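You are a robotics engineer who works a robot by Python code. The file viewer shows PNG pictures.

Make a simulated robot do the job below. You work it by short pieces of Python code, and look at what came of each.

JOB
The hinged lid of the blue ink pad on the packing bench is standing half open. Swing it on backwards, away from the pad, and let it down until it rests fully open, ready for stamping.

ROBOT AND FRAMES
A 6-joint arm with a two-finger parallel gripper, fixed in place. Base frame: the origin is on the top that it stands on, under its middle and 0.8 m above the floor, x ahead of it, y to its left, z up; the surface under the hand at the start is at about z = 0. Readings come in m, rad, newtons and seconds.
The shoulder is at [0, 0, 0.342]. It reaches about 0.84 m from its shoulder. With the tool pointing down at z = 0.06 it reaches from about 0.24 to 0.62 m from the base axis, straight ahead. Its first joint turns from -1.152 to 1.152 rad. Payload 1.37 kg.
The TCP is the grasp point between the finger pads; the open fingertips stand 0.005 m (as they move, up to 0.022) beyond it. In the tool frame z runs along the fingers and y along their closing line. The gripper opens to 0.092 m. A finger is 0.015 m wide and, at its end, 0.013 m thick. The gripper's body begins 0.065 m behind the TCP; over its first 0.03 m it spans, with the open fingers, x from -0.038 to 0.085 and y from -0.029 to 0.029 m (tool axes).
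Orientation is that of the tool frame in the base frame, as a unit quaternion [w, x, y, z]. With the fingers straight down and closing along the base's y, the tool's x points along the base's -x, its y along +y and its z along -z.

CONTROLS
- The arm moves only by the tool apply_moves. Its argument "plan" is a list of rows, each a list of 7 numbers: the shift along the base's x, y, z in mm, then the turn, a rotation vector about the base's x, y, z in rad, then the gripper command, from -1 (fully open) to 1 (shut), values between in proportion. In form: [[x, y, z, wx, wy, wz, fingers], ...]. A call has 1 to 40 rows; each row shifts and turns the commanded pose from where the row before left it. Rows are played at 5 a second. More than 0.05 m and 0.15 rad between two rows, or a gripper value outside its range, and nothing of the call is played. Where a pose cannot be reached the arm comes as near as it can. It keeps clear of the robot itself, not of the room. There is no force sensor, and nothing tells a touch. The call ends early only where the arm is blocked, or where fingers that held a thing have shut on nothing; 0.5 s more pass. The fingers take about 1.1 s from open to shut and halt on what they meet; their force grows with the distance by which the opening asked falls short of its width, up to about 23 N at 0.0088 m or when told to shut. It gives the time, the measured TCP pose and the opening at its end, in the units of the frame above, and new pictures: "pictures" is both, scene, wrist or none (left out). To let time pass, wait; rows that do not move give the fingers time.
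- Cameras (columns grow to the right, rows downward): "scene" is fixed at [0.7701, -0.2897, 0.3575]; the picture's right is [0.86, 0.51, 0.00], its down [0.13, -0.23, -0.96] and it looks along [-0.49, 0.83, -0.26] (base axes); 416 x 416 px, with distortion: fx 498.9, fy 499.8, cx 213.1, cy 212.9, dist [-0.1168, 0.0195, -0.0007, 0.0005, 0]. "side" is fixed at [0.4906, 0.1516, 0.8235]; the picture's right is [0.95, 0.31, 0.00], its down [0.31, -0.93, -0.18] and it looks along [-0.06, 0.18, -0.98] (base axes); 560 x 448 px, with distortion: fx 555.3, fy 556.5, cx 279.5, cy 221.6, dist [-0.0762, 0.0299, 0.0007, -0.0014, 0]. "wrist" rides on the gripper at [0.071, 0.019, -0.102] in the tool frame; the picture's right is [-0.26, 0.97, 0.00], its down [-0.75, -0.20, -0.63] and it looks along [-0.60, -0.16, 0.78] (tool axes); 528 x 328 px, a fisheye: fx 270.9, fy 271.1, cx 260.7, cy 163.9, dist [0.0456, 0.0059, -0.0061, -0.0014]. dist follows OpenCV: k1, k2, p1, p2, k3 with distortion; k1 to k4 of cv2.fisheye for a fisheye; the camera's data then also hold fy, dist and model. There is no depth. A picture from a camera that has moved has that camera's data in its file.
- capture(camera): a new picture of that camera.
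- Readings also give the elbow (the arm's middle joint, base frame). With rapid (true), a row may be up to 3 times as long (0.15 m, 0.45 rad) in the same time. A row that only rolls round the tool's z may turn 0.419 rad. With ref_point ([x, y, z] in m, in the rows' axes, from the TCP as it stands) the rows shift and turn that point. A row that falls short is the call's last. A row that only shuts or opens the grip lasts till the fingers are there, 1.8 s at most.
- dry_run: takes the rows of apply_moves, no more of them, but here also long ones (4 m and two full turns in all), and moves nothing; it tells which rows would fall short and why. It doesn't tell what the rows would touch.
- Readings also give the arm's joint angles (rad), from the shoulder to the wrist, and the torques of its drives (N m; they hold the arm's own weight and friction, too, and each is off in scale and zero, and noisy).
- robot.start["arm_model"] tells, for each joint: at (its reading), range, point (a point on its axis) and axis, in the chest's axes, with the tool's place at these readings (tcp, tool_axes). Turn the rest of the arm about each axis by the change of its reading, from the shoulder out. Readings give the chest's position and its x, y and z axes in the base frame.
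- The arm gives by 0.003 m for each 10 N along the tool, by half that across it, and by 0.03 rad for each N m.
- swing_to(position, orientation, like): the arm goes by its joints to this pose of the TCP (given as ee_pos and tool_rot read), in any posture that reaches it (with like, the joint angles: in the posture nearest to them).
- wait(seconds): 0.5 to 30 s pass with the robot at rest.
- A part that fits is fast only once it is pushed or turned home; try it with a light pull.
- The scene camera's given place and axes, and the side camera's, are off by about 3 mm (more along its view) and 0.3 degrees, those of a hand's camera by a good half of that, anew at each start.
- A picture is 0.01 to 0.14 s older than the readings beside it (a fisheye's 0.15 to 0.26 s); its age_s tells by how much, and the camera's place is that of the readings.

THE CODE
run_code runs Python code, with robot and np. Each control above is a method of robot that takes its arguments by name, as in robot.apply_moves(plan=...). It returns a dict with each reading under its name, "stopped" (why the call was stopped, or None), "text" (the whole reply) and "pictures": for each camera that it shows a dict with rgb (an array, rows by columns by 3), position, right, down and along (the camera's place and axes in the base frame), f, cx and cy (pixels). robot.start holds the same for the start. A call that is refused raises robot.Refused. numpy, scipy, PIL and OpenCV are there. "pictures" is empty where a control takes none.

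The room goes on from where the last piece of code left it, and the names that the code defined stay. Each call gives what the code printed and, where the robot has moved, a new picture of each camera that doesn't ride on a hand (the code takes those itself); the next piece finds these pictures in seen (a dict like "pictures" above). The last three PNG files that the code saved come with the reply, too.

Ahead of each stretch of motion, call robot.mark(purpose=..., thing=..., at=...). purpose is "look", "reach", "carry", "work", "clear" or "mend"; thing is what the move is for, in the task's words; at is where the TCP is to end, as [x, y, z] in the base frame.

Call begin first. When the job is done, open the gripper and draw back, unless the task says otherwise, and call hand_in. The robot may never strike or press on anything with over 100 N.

Request:
begin()

```text
The code runs in /workdir/runs/start0.
clock: 0.0
ee_pos: [0.3646, 0.1925, 0.2606]
tool_rot: [0.0, 0.0, 1.0, -0.001]
opening: 0.092
joint angles: [-0.485, 0.506, 0.0, 1.892, 0.0, 0.744, 0.485]
joint torques: [0.0, -10.39, -0.18, -3.06, -0.09, 0.02, -0.05]
elbow: [0.1757, 0.0933, 0.6402]
chest position: [-0.0001, -0.0004, 0.3426]
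chest axes: [[1.0, 0.0, 0.0], [0.0, 1.0, 0.0], [0.0, 0.0, 1.0]]
at 0 s; pictures: scene, side
```

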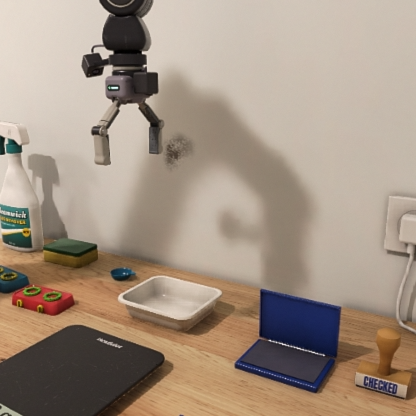

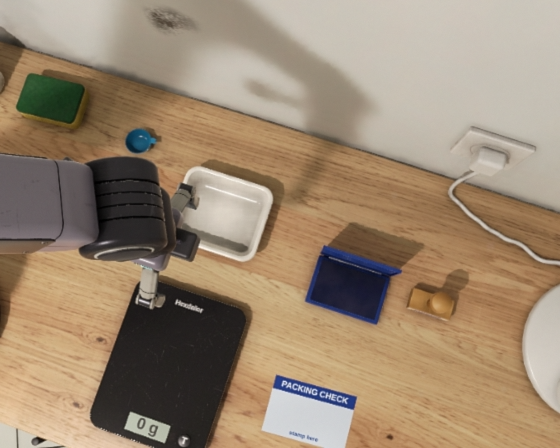

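```python
import cv2, numpy as np
from PIL import Image
print(robot.start.keys())
print(robot.start['arm_model'])
P={}
for c in ['scene','side','wrist']:
    r=robot.capture(camera=c); p=r['pictures'][c]; P[c]=p
    print(c,{k:v for k,v in p.items() if k!='rgb'})
def crop(p,box,s,name):
    im=Image.fromarray(p['rgb']).crop(box); im=im.resize((im.width*s,im.height*s),Image.BICUBIC); im.save(name)
crop(P['scene'],(220,275,360,405),7,'a.png')
crop(P['side'],(290,220,430,340),7,'b.png')
crop(P['wrist'],(0,0,528,328),2,'c.png')
```

```text
dict_keys(['stopped', 'text', 'clock', 'ee_pos', 'tool_rot', 'opening', 'joint angles', 'joint torques', 'elbow', 'chest position', 'chest axes', 'pictures', 'arm_model'])
{'at': [-0.48538, 0.5058, 0.0, 1.89211, 0.0, 0.74368, 0.48538], 'range': [[-1.11701, 1.11701], [-1.46608, 2.05949], [0.0, 0.0], [0.03491, 2.56563], [-2.86234, 2.86234], [-2.00713, 2.00713], [-3.00197, 3.00197]], 'point': [[0.0, 0.0, -0.122], [0.0, 0.0, 0.0], [0.0461, 0.0243, 0.0941], [0.1771, 0.0935, 0.2988], [0.2509, 0.1324, 0.2531], [0.3656, 0.1929, 0.1122], [0.3656, 0.1929, 0.0442]], 'axis': [[0.0, 0.0, -1.0], [-0.4666, 0.8845, 0.0], [0.0, 0.0, 0.0], [-0.4666, 0.8845, 0.0], [0.5988, 0.3159, -0.7359], [-0.4667, 0.8844, 0.0], [0.0001, 0.0, -1.0]], 'slides': [False, False, False, False, False, False, False], 'tcp': [0.3656, 0.1929, -0.0818], 'tool_axes': [[-1.0, -0.0002, -0.0001], [-0.0002, 1.0, 0.0], [0.0001, 0.0, -1.0]]}
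scene {'position': array([ 0.7701, -0.2897,  0.3575]), 'right': array([0.8617, 0.5074, 0.    ]), 'down': array([ 0.1336, -0.2269, -0.9647]), 'along': array([-0.4895,  0.8313, -0.2634]), 'f': 498.9, 'cx': 213.1, 'cy': 212.9, 'fy': 499.8, 'dist': array([-0.1168,  0.0195, -0.0007,  0.0005,  0.    ]), 'model': 'radial', 'age_s': 0.101}
side {'position': array([0.4906, 0.1516, 0.8235]), 'right': array([0.9501, 0.3121, 0.    ]), 'down': array([ 0.3067, -0.9337, -0.185 ]), 'along': array([-0.0577,  0.1758, -0.9827]), 'f': 555.3, 'cx': 279.5, 'cy': 221.6, 'fy': 556.5, 'dist': array([-0.0762,  0.0299,  0.0007, -0.0014,  0.    ]), 'model': 'radial', 'age_s': 0.109}
wrist {'position': array([0.2943, 0.2123, 0.361 ]), 'right': array([ 0.2615,  0.9652, -0.0014]), 'down': array([ 0.7541, -0.2035,  0.6244]), 'along': array([ 0.6024, -0.1643, -0.7811]), 'f': 270.9, 'cx': 260.7, 'cy': 163.9, 'fy': 271.1, 'dist': array([ 0.0456,  0.0059, -0.0061, -0.0014]), 'model': 'fisheye', 'age_s': 0.195}
at 0 s; pictures: a.png, b.png, c.png
```

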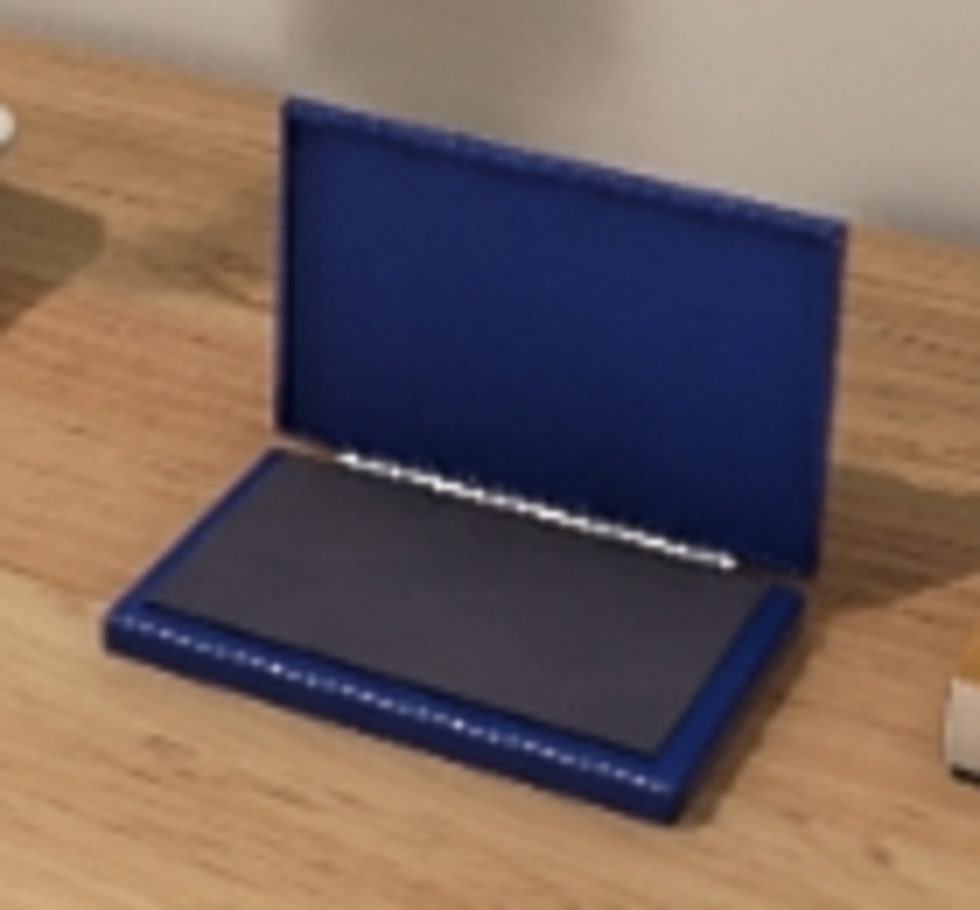

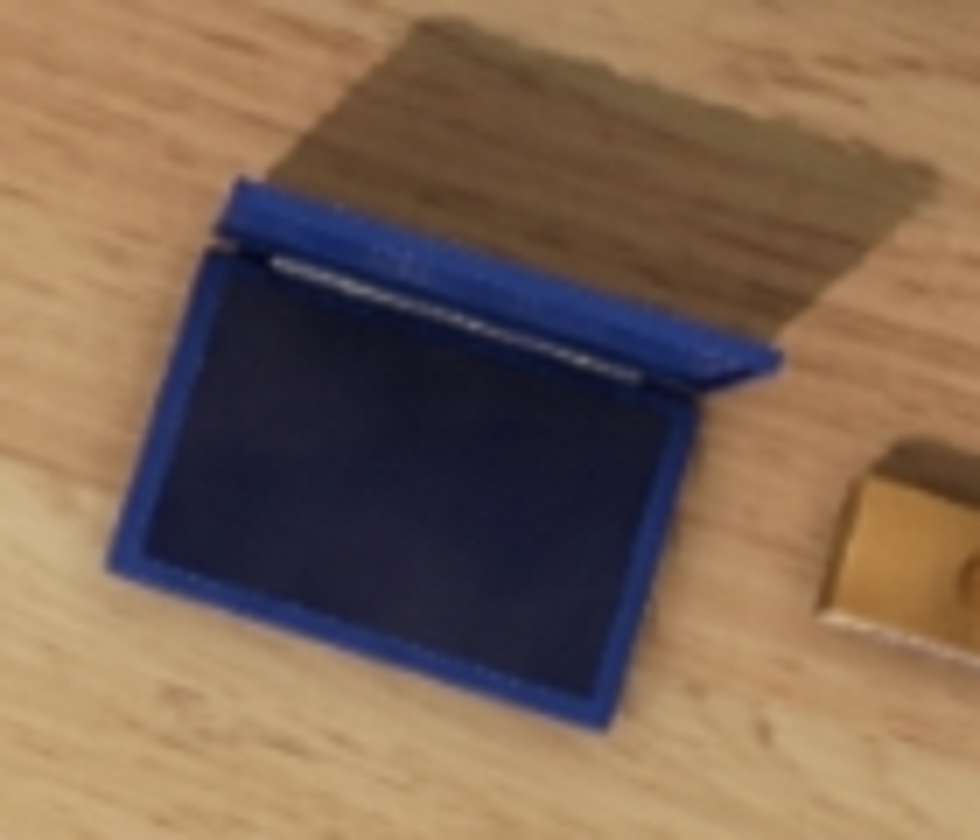

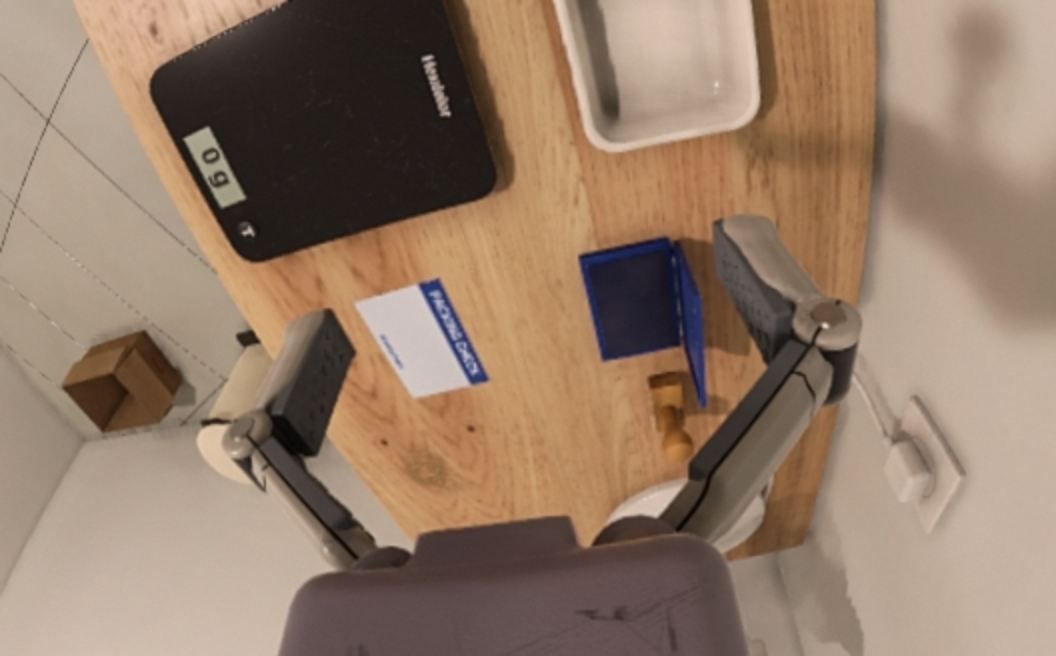

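```python
def K(p): return np.array([[p['f'],0,p['cx']],[0,p['fy'],p['cy']],[0,0,1.]])
def Rm(p): return np.array([p['right'],p['down'],p['along']])
def ray(p,uv):
    a=np.array([[uv]],float)
    if p['model']=='fisheye': n=cv2.fisheye.undistortPoints(a,K(p),np.array(p['dist']))[0,0]
    else: n=cv2.undistortPoints(a,K(p),np.array(p['dist']))[0,0]
    d=Rm(p).T@np.array([n[0],n[1],1]); return np.array(p['position']),d/np.linalg.norm(d)
def proj(p,X):
    X=np.atleast_2d(np.array(X,float)); c=(X-p['position'])@Rm(p).T
    if p['model']=='fisheye': return cv2.fisheye.projectPoints(c[None],np.zeros(3),np.zeros(3),K(p),np.array(p['dist']))[0][0]
    return cv2.projectPoints(c,np.zeros(3),np.zeros(3),K(p),np.array(p['dist']))[0][:,0]
def tri(*obs):
    A=np.zeros((3,3));b=np.zeros(3);rs=[]
    for p,uv in obs:
        o,d=ray(p,uv);M=np.eye(3)-np.outer(d,d);A+=M;b+=M@o;rs.append((o,M))
    X=np.linalg.solve(A,b);return X.round(4),[round(np.linalg.norm(M@(X-o)),4) for o,M in rs]
def onz(p,uv,z):
    o,d=ray(p,uv);return (o+d*(z-o[2])/d[2]).round(4)
sc=lambda u,v:(220+(u+.5)/7-.5,275+(v+.5)/7-.5)
sd=lambda u,v:(290+(u+.5)/7-.5,220+(v+.5)/7-.5)
wr=lambda u,v:((u+.5)/2-.5,(v+.5)/2-.5)
pts={'baseFL':((104,612),(108,570),(581,257)),'baseFR':((675,790),(607,732),(603,360)),'baseBL':((275,449),(207,251),(668,239)),'baseBR':((806,590),(702,400),(683,344)),
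'lidTL':((287,98),(238,180),None),'lidTR':((848,222),(783,353),(706,405)),'hingeL':((340,457),(272,262),None),'hingeR':((735,562),(642,379),None)}
for k,(a,b,c) in pts.items():
    print(k,tri((P['scene'],sc(*a)),(P['side'],sd(*b))), tri((P['scene'],sc(*a)),(P['side'],sd(*b)),(P['wrist'],wr(*c))) if c else '')
for uv in [(100,70),(300,131),(440,176),(559,222)]: print('wall',onz(P['side'],uv,0))
for uv in [(160,264),(250,285),(400,320)]: print('wall',onz(P['scene'],uv,0))
print('bottom',onz(P['scene'],sc(104,650),0),onz(P['scene'],sc(672,827),0))
print('stamp',tri((P['scene'],(388,336)),(P['side'],(442,303))))
print('tub',tri((P['scene'],(221,292)),(P['side'],(270,192))),tri((P['scene'],(183,320)),(P['side'],(247,260))))
print('plug',tri((P['scene'],(408,228)),(P['side'],(482,165))))
```

```text
baseFL (array([0.5145, 0.1971, 0.0135]), [np.float64(0.0), np.float64(0.0)]) (array([0.5128, 0.199 , 0.0102]), [np.float64(0.0017), np.float64(0.0025), np.float64(0.0025)])
baseFR (array([0.6223, 0.1974, 0.0126]), [np.float64(0.0003), np.float64(0.0003)]) (array([0.6213, 0.1982, 0.0098]), [np.float64(0.0017), np.float64(0.0018), np.float64(0.0025)])
baseBL (array([0.5145, 0.2671, 0.0123]), [np.float64(0.0005), np.float64(0.0005)]) (array([0.5133, 0.2678, 0.01  ]), [np.float64(0.002), np.float64(0.0011), np.float64(0.0023)])
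baseBR (array([0.622 , 0.2693, 0.012 ]), [np.float64(0.0003), np.float64(0.0003)]) (array([0.6213, 0.2701, 0.0097]), [np.float64(0.0014), np.float64(0.0014), np.float64(0.0019)])
lidTL (array([0.5134, 0.2714, 0.0854]), [np.float64(0.0001), np.float64(0.0001)]) 
lidTR (array([0.6227, 0.2722, 0.0851]), [np.float64(0.0), np.float64(0.0)]) (array([0.6221, 0.2726, 0.0831]), [np.float64(0.0017), np.float64(0.001), np.float64(0.0021)])
hingeL (array([0.528 , 0.2689, 0.0135]), [np.float64(0.0002), np.float64(0.0002)]) 
hingeR (array([0.6084, 0.2692, 0.0139]), [np.float64(0.0004), np.float64(0.0004)]) 
wall [0.0901 0.4445 0.    ]
wall [0.4279 0.4453 0.    ]
wall [0.6556 0.4443 0.    ]
wall [0.8513 0.4328 0.    ]
wall [0.2099 0.4541 0.    ]
wall [0.4098 0.4519 0.    ]
wall [0.672  0.4449 0.    ]
bottom [0.5105 0.205  0.    ] [0.6198 0.2046 0.    ]
stamp (array([0.6885, 0.248 , 0.0732]), [np.float64(0.0013), np.float64(0.0013)])
tub (array([0.4182, 0.3303, 0.0357]), [np.float64(0.0009), np.float64(0.0009)]) (array([0.4179, 0.2256, 0.0341]), [np.float64(0.0004), np.float64(0.0004)])
plug (array([0.6717, 0.4202, 0.1548]), [np.float64(0.0004), np.float64(0.0004)])
at 0 s; pictures: none, as the robot has not moved
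```

```python
from scipy.spatial.transform import Rotation as Ro
p0=np.array(robot.start['ee_pos'])
for th in [0,10,15,20,25]:
    t=np.radians(th)
    a=np.array([0.555,0.275,0.12]);b=np.array([0.562,0.275,0.085]);c=np.array([0.562,0.325,0.06]);d=np.array([0.562,0.352,0.025]);e=np.array([0.53,0.33,0.14])
    rows=[list((a-p0)*1000)+[0,-t,0,0.4]]+[list((v-u)*1000)+[0,0,0,0.4] for u,v in [(a,b),(b,c),(c,d),(d,e)]]
    r=robot.dry_run(plan=rows);print(th,r['text'])
crop(P['scene'],(70,30,190,180),6,'a.png')
crop(P['side'],(110,170,230,320),6,'b.png')
```

```text
0 would fall short: row 3, 4, 5 (row 3: the arm is stretched; short by 0.025 m and 0.0 rad; another posture of the arm reaches the last pose)
10 would fall short: row 4 (row 4: the arm is stretched; short by 0.01 m and 0.0 rad; another posture of the arm reaches the last pose)
15 every row is in reach
20 every row is in reach
25 every row is in reach
at 0 s; pictures: scene, side, a.png, b.png
```

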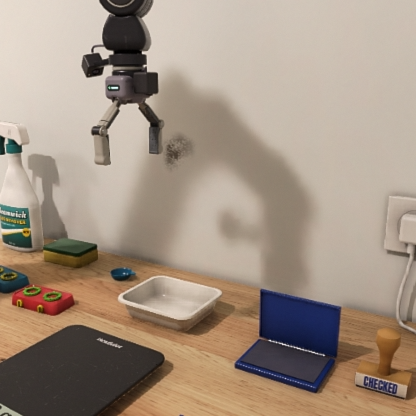

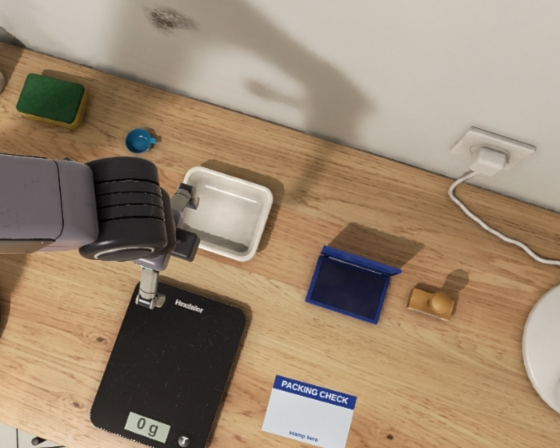

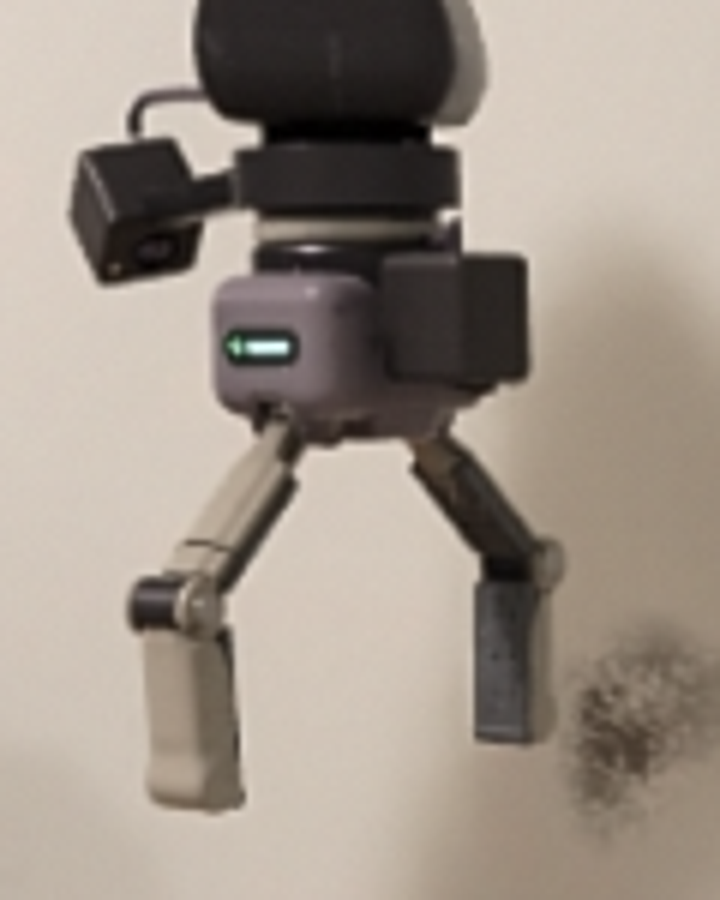

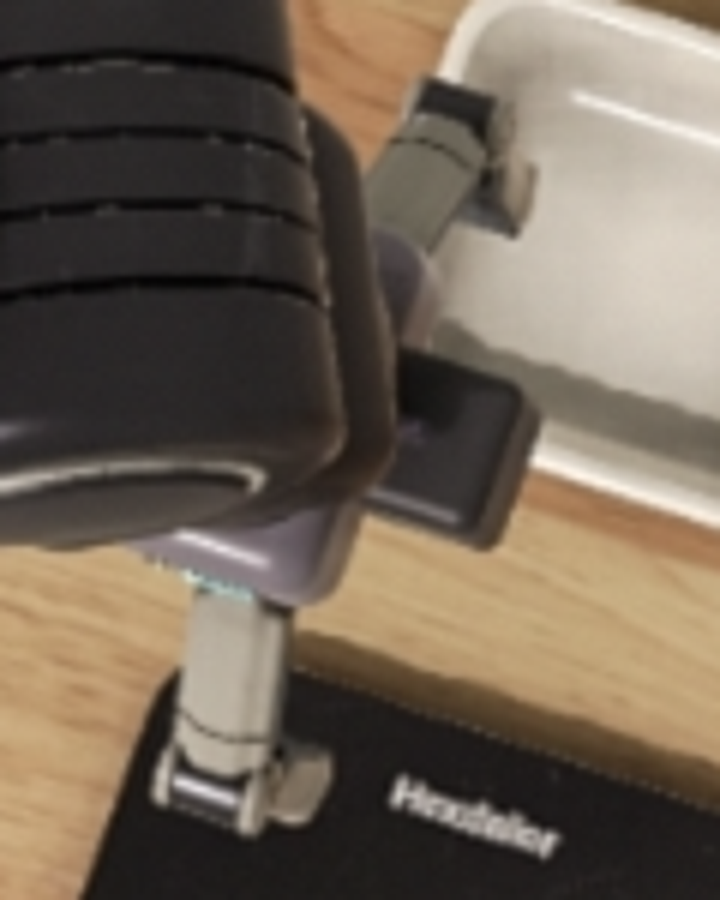

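```python
cmd=p0.copy(); TH=np.radians(20)
goal=np.array([0.552,0.272,0.125])
ctrl=np.array([0.52,0.268,0.215])
N=10
s=np.arange(N+1)/N; s=s*s*(3-2*s)
path=np.array([(1-u)**2*p0+2*u*(1-u)*ctrl+u*u*goal for u in s])
rows=[list((path[i+1]-path[i])*1000)+[0,-TH*(s[i+1]-s[i]),0,-1+1.4*min(1,(i+1)/7)] for i in range(N)]
print(np.linalg.norm(np.diff(path,axis=0),axis=1).round(3))
robot.mark(purpose='reach',thing='lid of the blue ink pad',at=goal.tolist())
r=robot.apply_moves(plan=rows);print(r['text']);cmd=goal.copy()
def look():
    Q={c:robot.capture(camera=c)['pictures'][c] for c in ['scene','side','wrist']}
    crop(Q['scene'],(220,235,380,405),6,'a.png')
    crop(Q['side'],(270,180,430,340),6,'b.png')
    crop(Q['wrist'],(0,0,528,328),2,'c.png')
    return Q
Q1=look()
```

```text
[0.01  0.026 0.036 0.039 0.038 0.034 0.029 0.022 0.015 0.005]
clock: 2.5
ee_pos: [0.5545, 0.2729, 0.1259]
tool_rot: [0.173, 0.001, 0.985, 0.0]
opening: 0.0279
joint angles: [-0.511, 1.098, 0.0, 1.227, -0.337, 0.534, 0.778]
joint torques: [0.34, -16.06, -0.2, -3.21, -0.25, -0.25, -0.04]
elbow: [0.2897, 0.1637, 0.479]
joints allow a turn about the tool's z of: [2.269, -3.665]
chest position: [-0.0001, -0.0004, 0.3426]
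chest axes: [[1.0, 0.0, 0.0], [0.0, 1.0, 0.0], [0.0, 0.0, 1.0]]
at 2 s; pictures: scene, side, a.png, b.png, c.png
```

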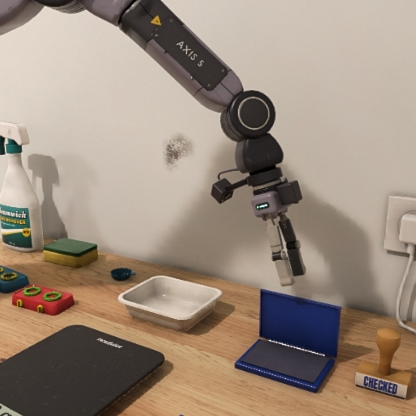

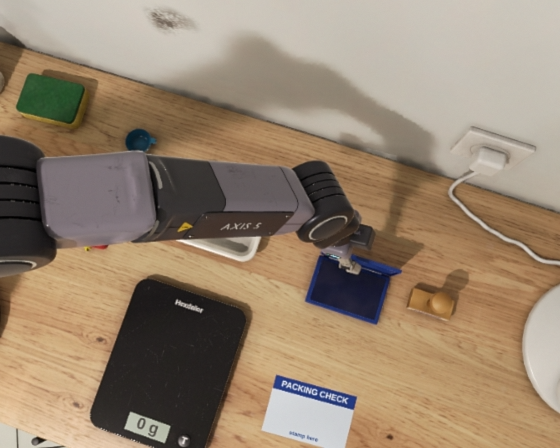

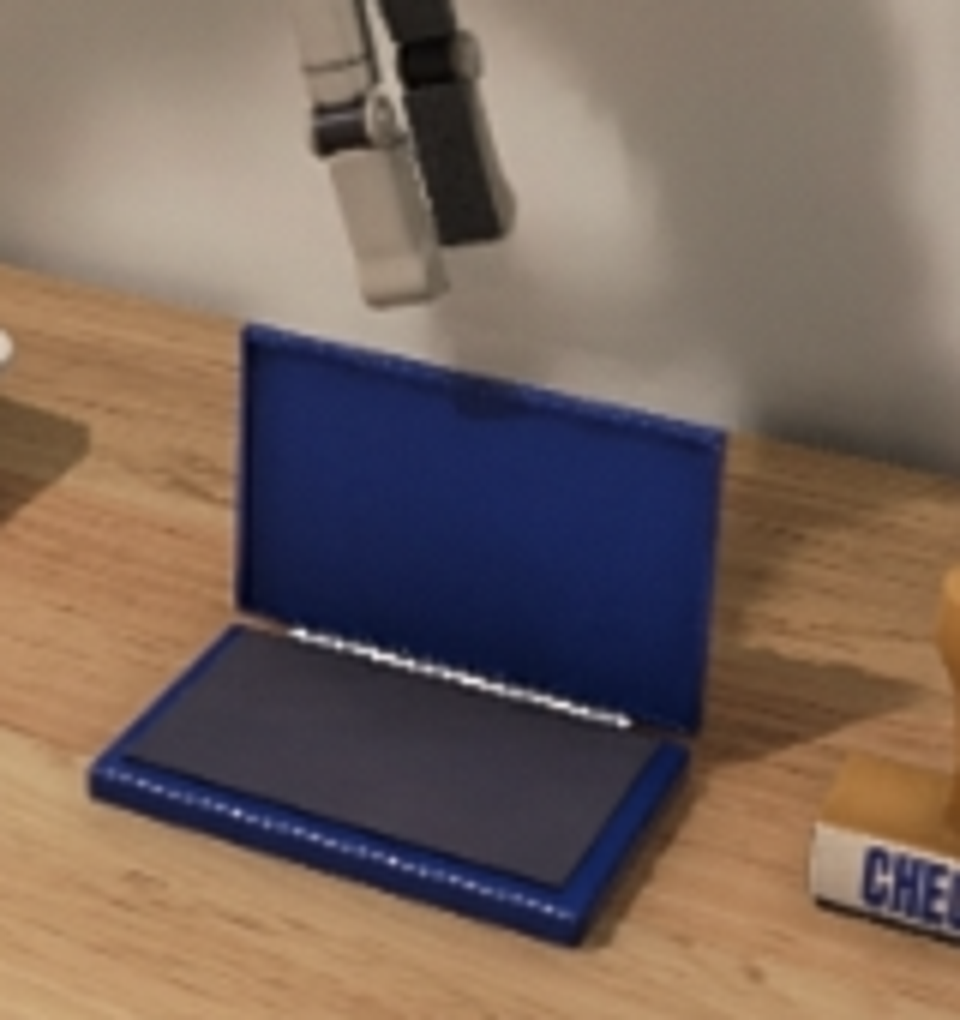

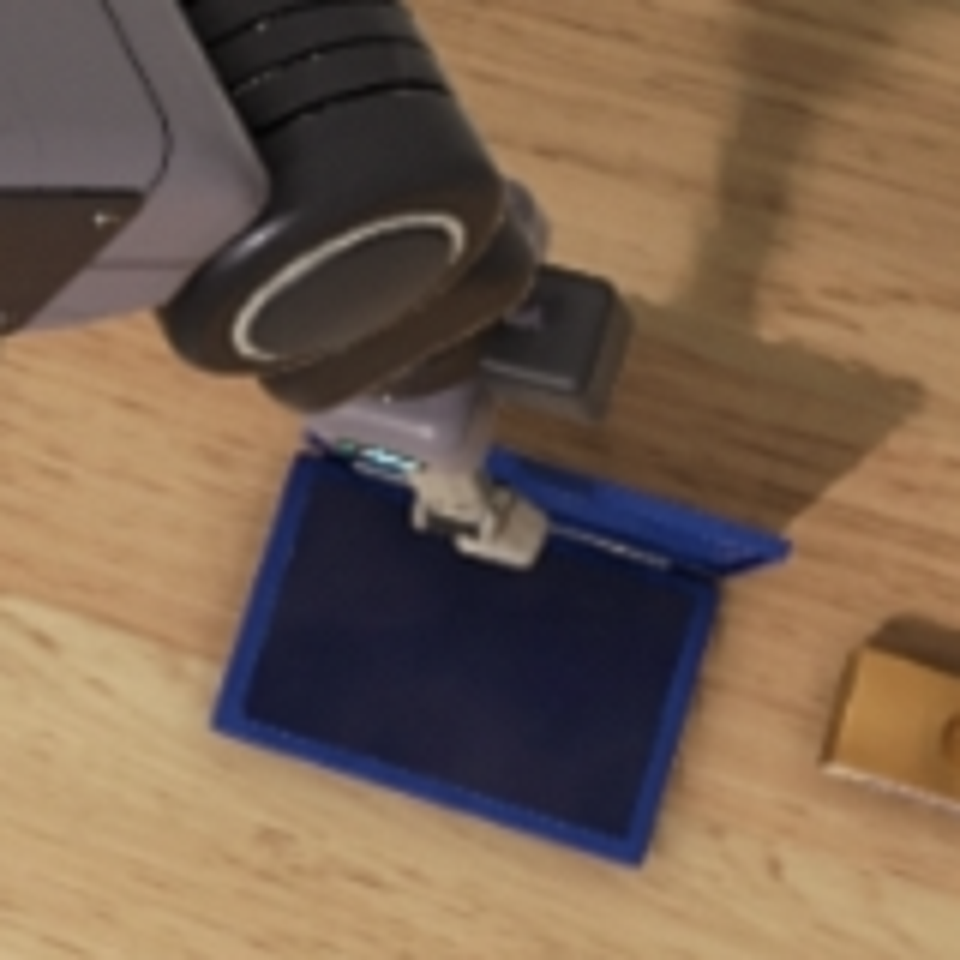

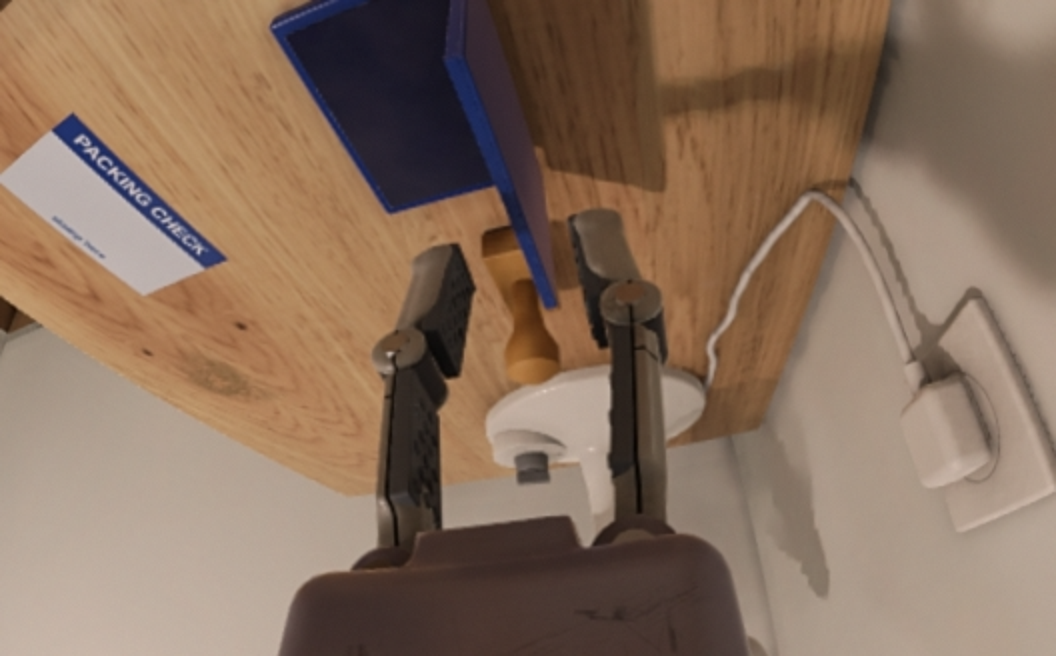

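```python
s2=lambda u,v:(220+(u+.5)/6-.5,235+(v+.5)/6-.5)
d2=lambda u,v:(270+(u+.5)/6-.5,180+(v+.5)/6-.5)
W=Q1['wrist'];print({k:v for k,v in W.items() if k!='rgb'})
def Rt(r):
    q=r['tool_rot'];return Ro.from_quat([q[1],q[2],q[3],q[0]]).as_matrix()
X,e=tri((W,wr(569,216)),(Q1['scene'],s2(441,247)));print('rear tip -x',X,e,Rt(r).T@(X-r['ee_pos']))
def ony(p,uv,y):
    o,d=ray(p,uv);return (o+d*(y-o[1])/d[1]).round(4)
for uv,y in [((569,216),.2729+.014),((458,243),.2729-.014)]:
    o,d=ray(W,wr(*uv));o=Rt(r).T@(o-r['ee_pos']);d=Rt(r).T@d;print('tip tool',o+d*(0.0075-o[0])/d[0])
for uv in [(441,247),(505,236)]:
    X=ony(Q1['scene'],s2(*uv),.2869);print(X,Rt(r).T@(X-r['ee_pos']))
print('FL',tri((W,wr(271,25)),(P['scene'],sc(104,612)),(P['side'],sd(108,570))),tri((W,wr(271,25)),(P['wrist'],wr(581,257))))
print('FR',tri((W,wr(389,213)),(P['scene'],sc(675,790)),(P['side'],sd(607,732))))
print('TL outer',tri((W,wr(464,58)),(P['scene'],sc(291,96)),(P['side'],sd(239,177))))
print('TL inner',tri((W,wr(445,58)),(P['scene'],sc(282,106))))
print('TR outer',tri((W,wr(557,306)),(P['scene'],sc(848,222)),(P['side'],sd(783,353))))
print('TR inner',tri((W,wr(544,309)),(P['scene'],sc(840,234))))
crop(W,(190,0,340,180),6,'a.png')
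```

```text
{'position': array([0.4525, 0.2927, 0.1968]), 'right': array([0.2483, 0.9646, 0.0887]), 'down': array([ 0.4932, -0.2046,  0.8455]), 'along': array([ 0.8337, -0.1663, -0.5265]), 'f': 270.9, 'cx': 260.7, 'cy': 163.9, 'fy': 271.1, 'dist': array([ 0.0456,  0.0059, -0.0061, -0.0014]), 'model': 'fisheye', 'age_s': 0.192}
rear tip -x [0.5517 0.2879 0.1054] [np.float64(0.0005), np.float64(0.0005)] [0.00964749 0.01498736 0.01831379]
tip tool [0.0075     0.01456523 0.02322863]
tip tool [ 0.0075     -0.01544278  0.0230325 ]
[0.5525 0.2869 0.1063] [0.00858672 0.01398925 0.01774061]
[0.567  0.2869 0.1118] [-0.00691961  0.01401972  0.01751075]
FL (array([0.5139, 0.1992, 0.011 ]), [np.float64(0.0017), np.float64(0.0011), np.float64(0.002)]) (array([0.5143, 0.1989, 0.005 ]), [np.float64(0.0011), np.float64(0.0011)])
FR (array([0.6219, 0.1988, 0.0105]), [np.float64(0.0013), np.float64(0.001), np.float64(0.0015)])
TL outer (array([0.5134, 0.273 , 0.0848]), [np.float64(0.0008), np.float64(0.0003), np.float64(0.0009)])
TL inner (array([0.5127, 0.2698, 0.084 ]), [np.float64(0.0004), np.float64(0.0004)])
TR outer (array([0.6225, 0.273 , 0.0839]), [np.float64(0.0008), np.float64(0.0007), np.float64(0.0007)])
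TR inner (array([0.6221, 0.2684, 0.0838]), [np.float64(0.0005), np.float64(0.0005)])
at 2 s; pictures: a.png
```

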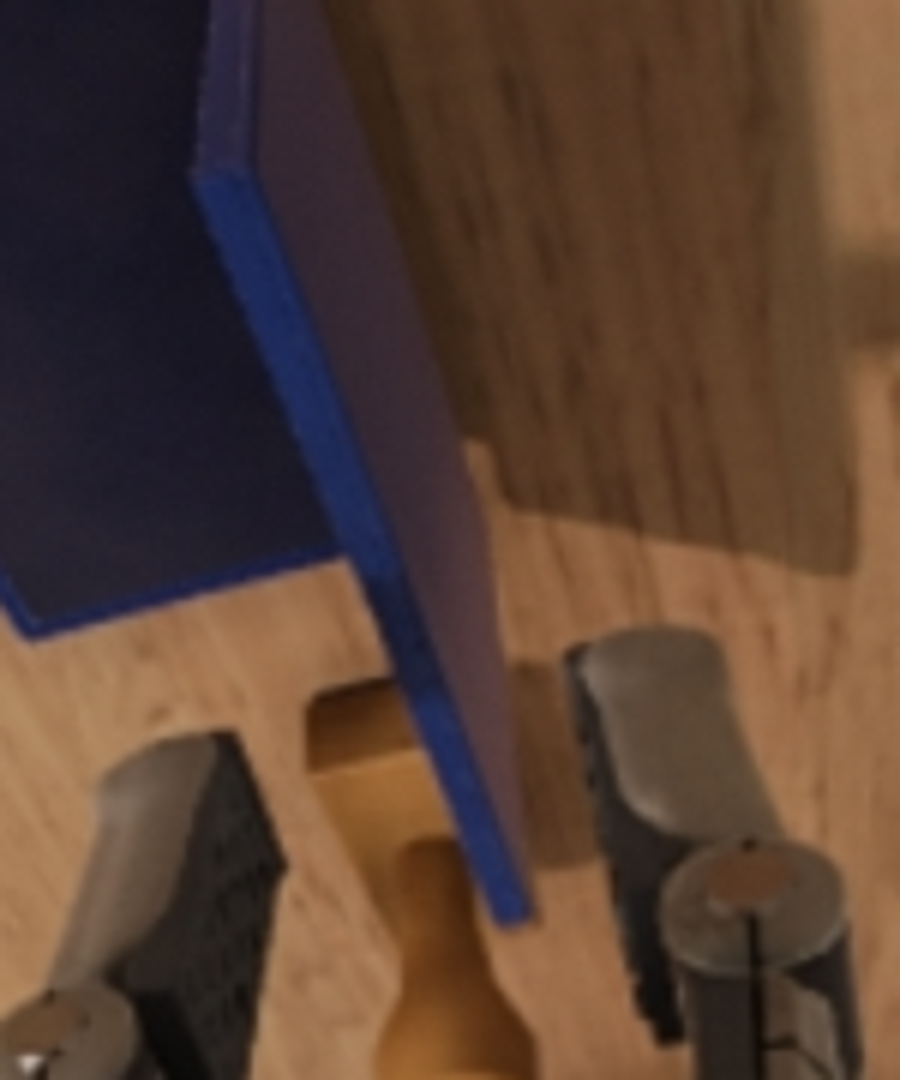

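```python
cmd=np.array([0.5535,0.2725,0.1252])
HY,HZ=0.269,0.0105; DZ=0.0228
def G(w): return 1-2*w/0.092
def tcp(phi,rho,w):
    a=np.radians(phi);return np.array([0.567,HY+rho*np.sin(a)+w/2,HZ+rho*np.cos(a)+DZ])
def go(pts,ws):
    global cmd
    rows=[];c=cmd.copy()
    for p,w in zip(pts,ws):
        p=np.array(p);rows.append(list((p-c)*1000)+[0,0,0,G(w)]);c=p
    r=robot.apply_moves(plan=rows);cmd=c;print(r['text'],r['stopped'],cmd);return r
w=0.02
down=[[0.557,0.2725,0.118],[0.562,0.2725,0.105],[0.566,0.2735,0.093],[0.567,0.276,0.087]]
robot.mark(purpose='reach',thing='lid of the blue ink pad',at=down[-1])
r=go(down,[w]*4)
arc=[tcp(f,0.052,w) for f in [1,6,12,18,24,30,36,42,48,52]]
robot.mark(purpose='work',thing='lid of the blue ink pad',at=arc[-1].tolist())
r=go(arc,[w]*len(arc))
Q2=look()
```

```text
clock: 3.8
ee_pos: [0.5671, 0.2763, 0.085]
tool_rot: [0.173, 0.001, 0.985, -0.001]
opening: 0.0199
joint angles: [-0.504, 1.213, 0.0, 1.112, -0.333, 0.534, 0.77]
joint torques: [0.13, -16.61, -0.37, -3.07, -0.22, -0.27, 0.03]
elbow: [0.3026, 0.1667, 0.4402]
joints allow a turn about the tool's z of: [2.269, -3.665]
chest position: [-0.0001, -0.0004, 0.3426]
chest axes: [[1.0, 0.0, 0.0], [0.0, 1.0, 0.0], [0.0, 0.0, 1.0]] None [0.567 0.276 0.087]
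clock: 6.0
ee_pos: [0.5662, 0.3198, 0.0652]
tool_rot: [0.173, 0.001, 0.985, 0.0]
opening: 0.0199
joint angles: [-0.571, 1.323, 0.0, 0.925, -0.325, 0.621, 0.812]
joint torques: [0.1, -16.53, -0.1, -3.43, -0.29, -0.26, 0.01]
elbow: [0.2991, 0.1933, 0.4021]
joints allow a turn about the tool's z of: [2.094, -3.84]
chest position: [-0.0001, -0.0004, 0.3426]
chest axes: [[1.0, 0.0, 0.0], [0.0, 1.0, 0.0], [0.0, 0.0, 1.0]] None [0.567      0.31997656 0.0653144 ]
at 6 s; pictures: scene, side, a.png, b.png, c.png
```

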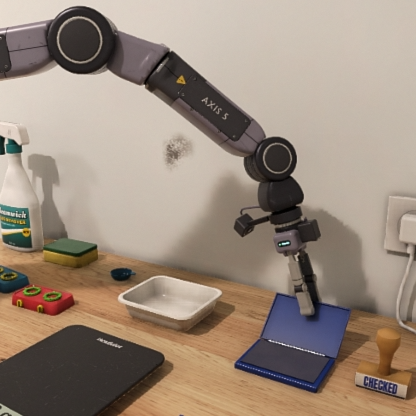

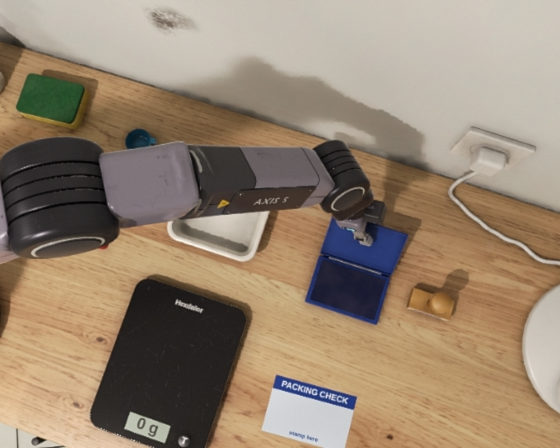

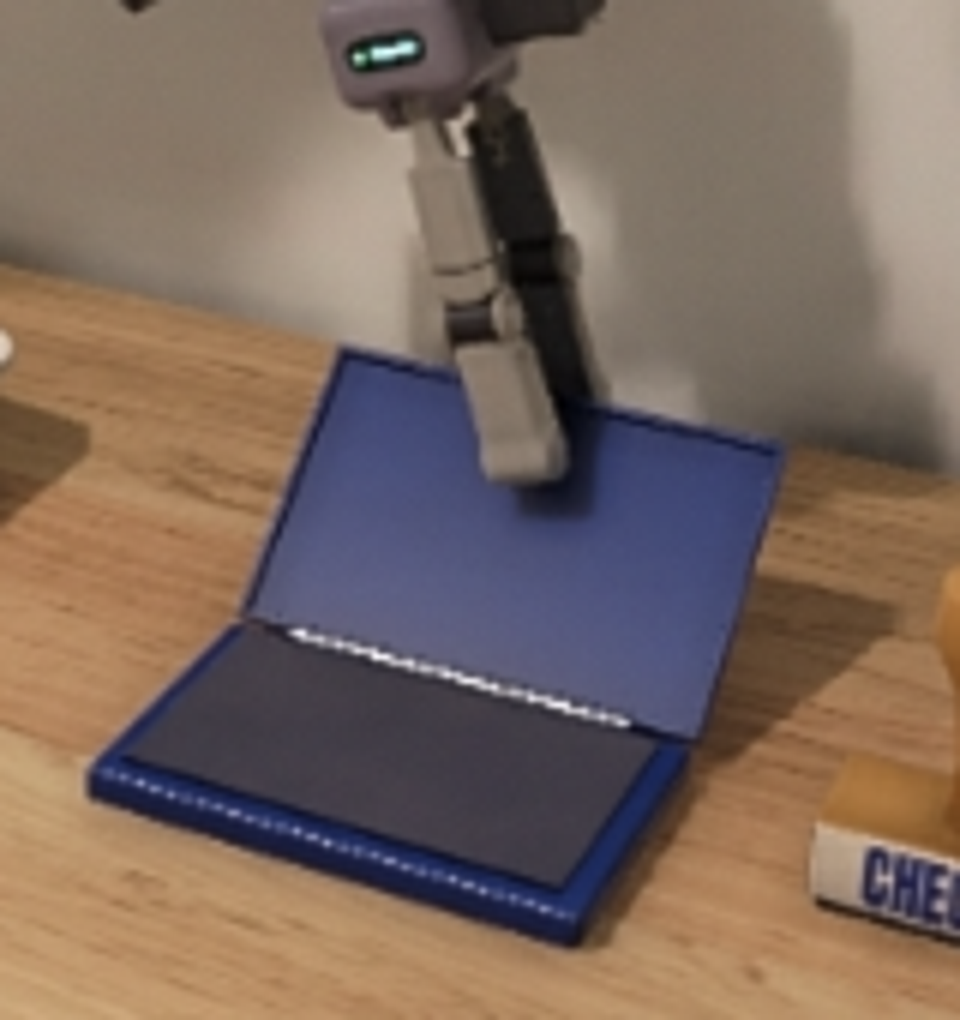

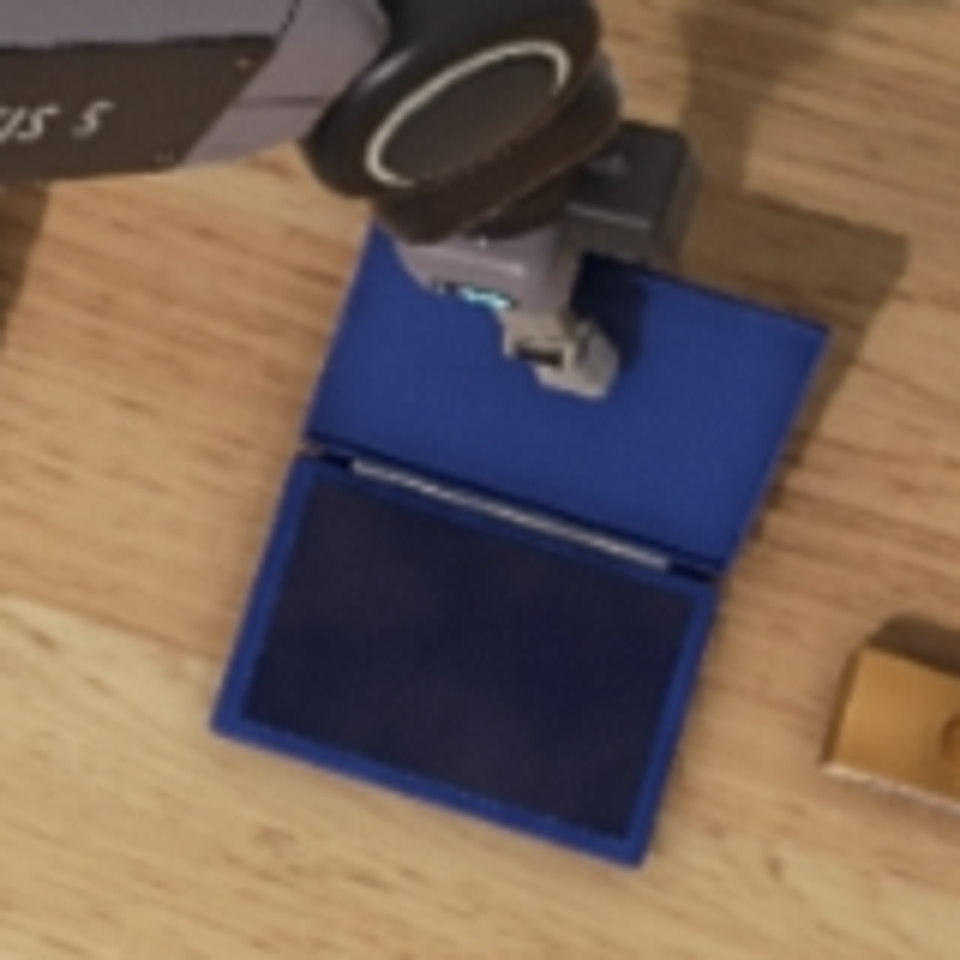

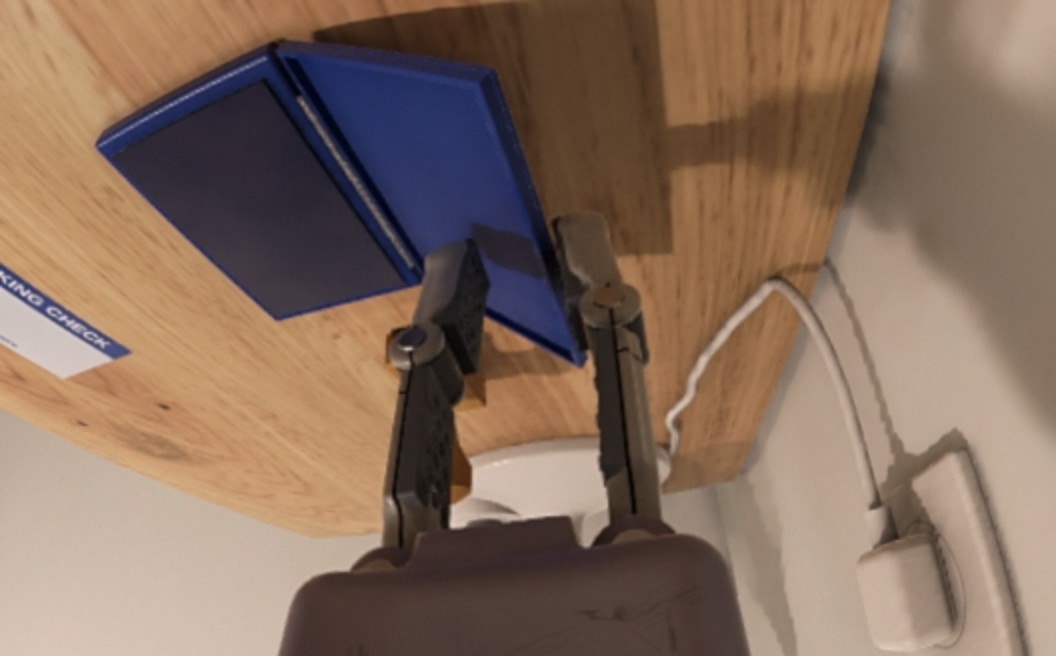

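```python
W=Q2['wrist'];S=Q2['scene'];D=Q2['side']
print('TR',tri((S,s2(787,446)),(D,d2(831,329))),tri((S,s2(787,446)),(D,d2(831,329)),(W,wr(583,367))))
print('TL inner',tri((S,s2(339,346)),(W,wr(484,83))))
print('TL outer',ony(W,wr(496,69),0.33))
def onx(p,uv,x):
    o,d=ray(p,uv);return (o+d*(x-o[0])/d[0]).round(4)
for n,uv,x in [('TLin',(484,83),.5135),('TLout',(496,69),.5135),('TRin',(583,367),.6222),('hingeL',(299,96),.528),('hingeR',(412,268),.608),('FL',(96,146),.514),('FR',(277,321),.622)]: print(n,onx(W,wr(*uv),x))
print('hingeL',tri((W,wr(299,96)),(P['side'],sd(272,262))),'FL',tri((W,wr(96,146)),(P['side'],sd(108,570))),'FR',tri((W,wr(277,321)),(P['side'],sd(607,732))))
crop(W,(205,80,325,200),8,'a.png')
im=Image.open('a.png');a=np.array(im)/255.;Image.fromarray((a**0.55*255).astype('uint8')).save('a.png')
crop(S,(280,275,340,335),14,'b.png')
```

```text
TR (array([0.6226, 0.3275, 0.0578]), [np.float64(0.0003), np.float64(0.0003)]) (array([0.6222, 0.3283, 0.0558]), [np.float64(0.0013), np.float64(0.001), np.float64(0.0015)])
TL inner (array([0.5111, 0.3293, 0.0566]), [np.float64(0.0005), np.float64(0.0005)])
TL outer [0.5174 0.33   0.0417]
TLin [0.5135 0.3283 0.0519]
TLout [0.5135 0.3307 0.0483]
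TRin [0.6222 0.3281 0.0542]
hingeL [0.528  0.2713 0.0034]
hingeR [0.608  0.2723 0.0069]
FL [ 5.140e-01  1.955e-01 -5.000e-04]
FR [0.622  0.1993 0.0039]
hingeL (array([0.5285, 0.2706, 0.0021]), [np.float64(0.0002), np.float64(0.0002)]) FL (array([0.5141, 0.1976, 0.0012]), [np.float64(0.0008), np.float64(0.0008)]) FR (array([0.624 , 0.1979, 0.0025]), [np.float64(0.0003), np.float64(0.0003)])
at 6 s; pictures: a.png, b.png
```

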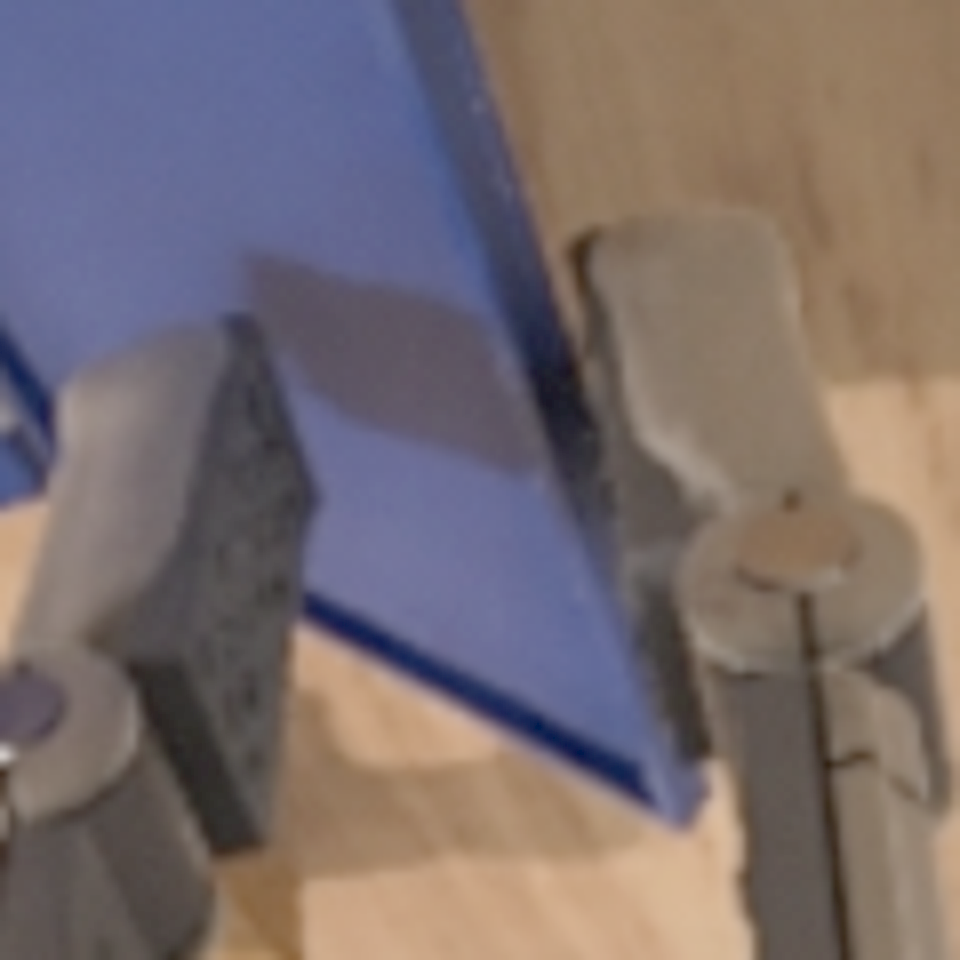

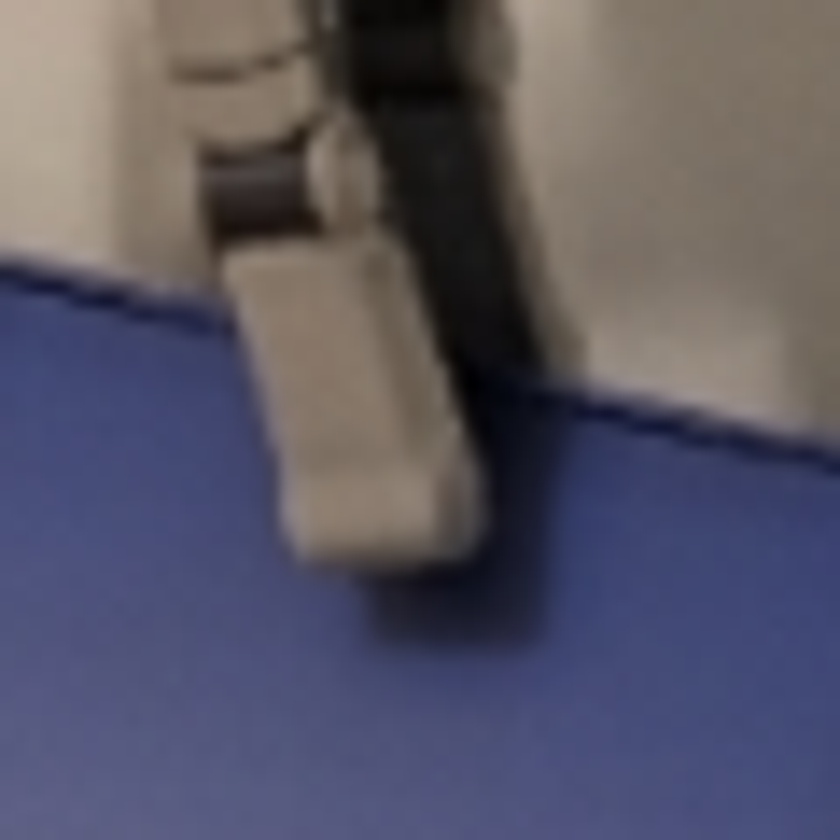

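```python
def avg(c,n=8):
    ps=[robot.capture(camera=c)['pictures'][c] for _ in range(n)]
    p=dict(ps[-1]);p['rgb']=np.mean([q['rgb'] for q in ps],0).round().astype('uint8');return p
W2=avg('wrist');S2=avg('scene',4)
def cropg(p,box,s,name,g=0.55):
    im=Image.fromarray(((p['rgb']/255.)**g*255).astype('uint8')).crop(box);im.resize((im.width*s,im.height*s),Image.LANCZOS).save(name)
cropg(W2,(225,95,305,155),13,'a.png')
cropg(W2,(215,20,275,70),16,'b.png')
cropg(W2,(40,5,180,95),8,'c.png')
print(np.abs(W2['rgb'].astype(int)-W['rgb']).max(),W2['position'])
```

```text
7 [0.4621 0.3406 0.1357]
at 6 s; pictures: a.png, b.png, c.png
```

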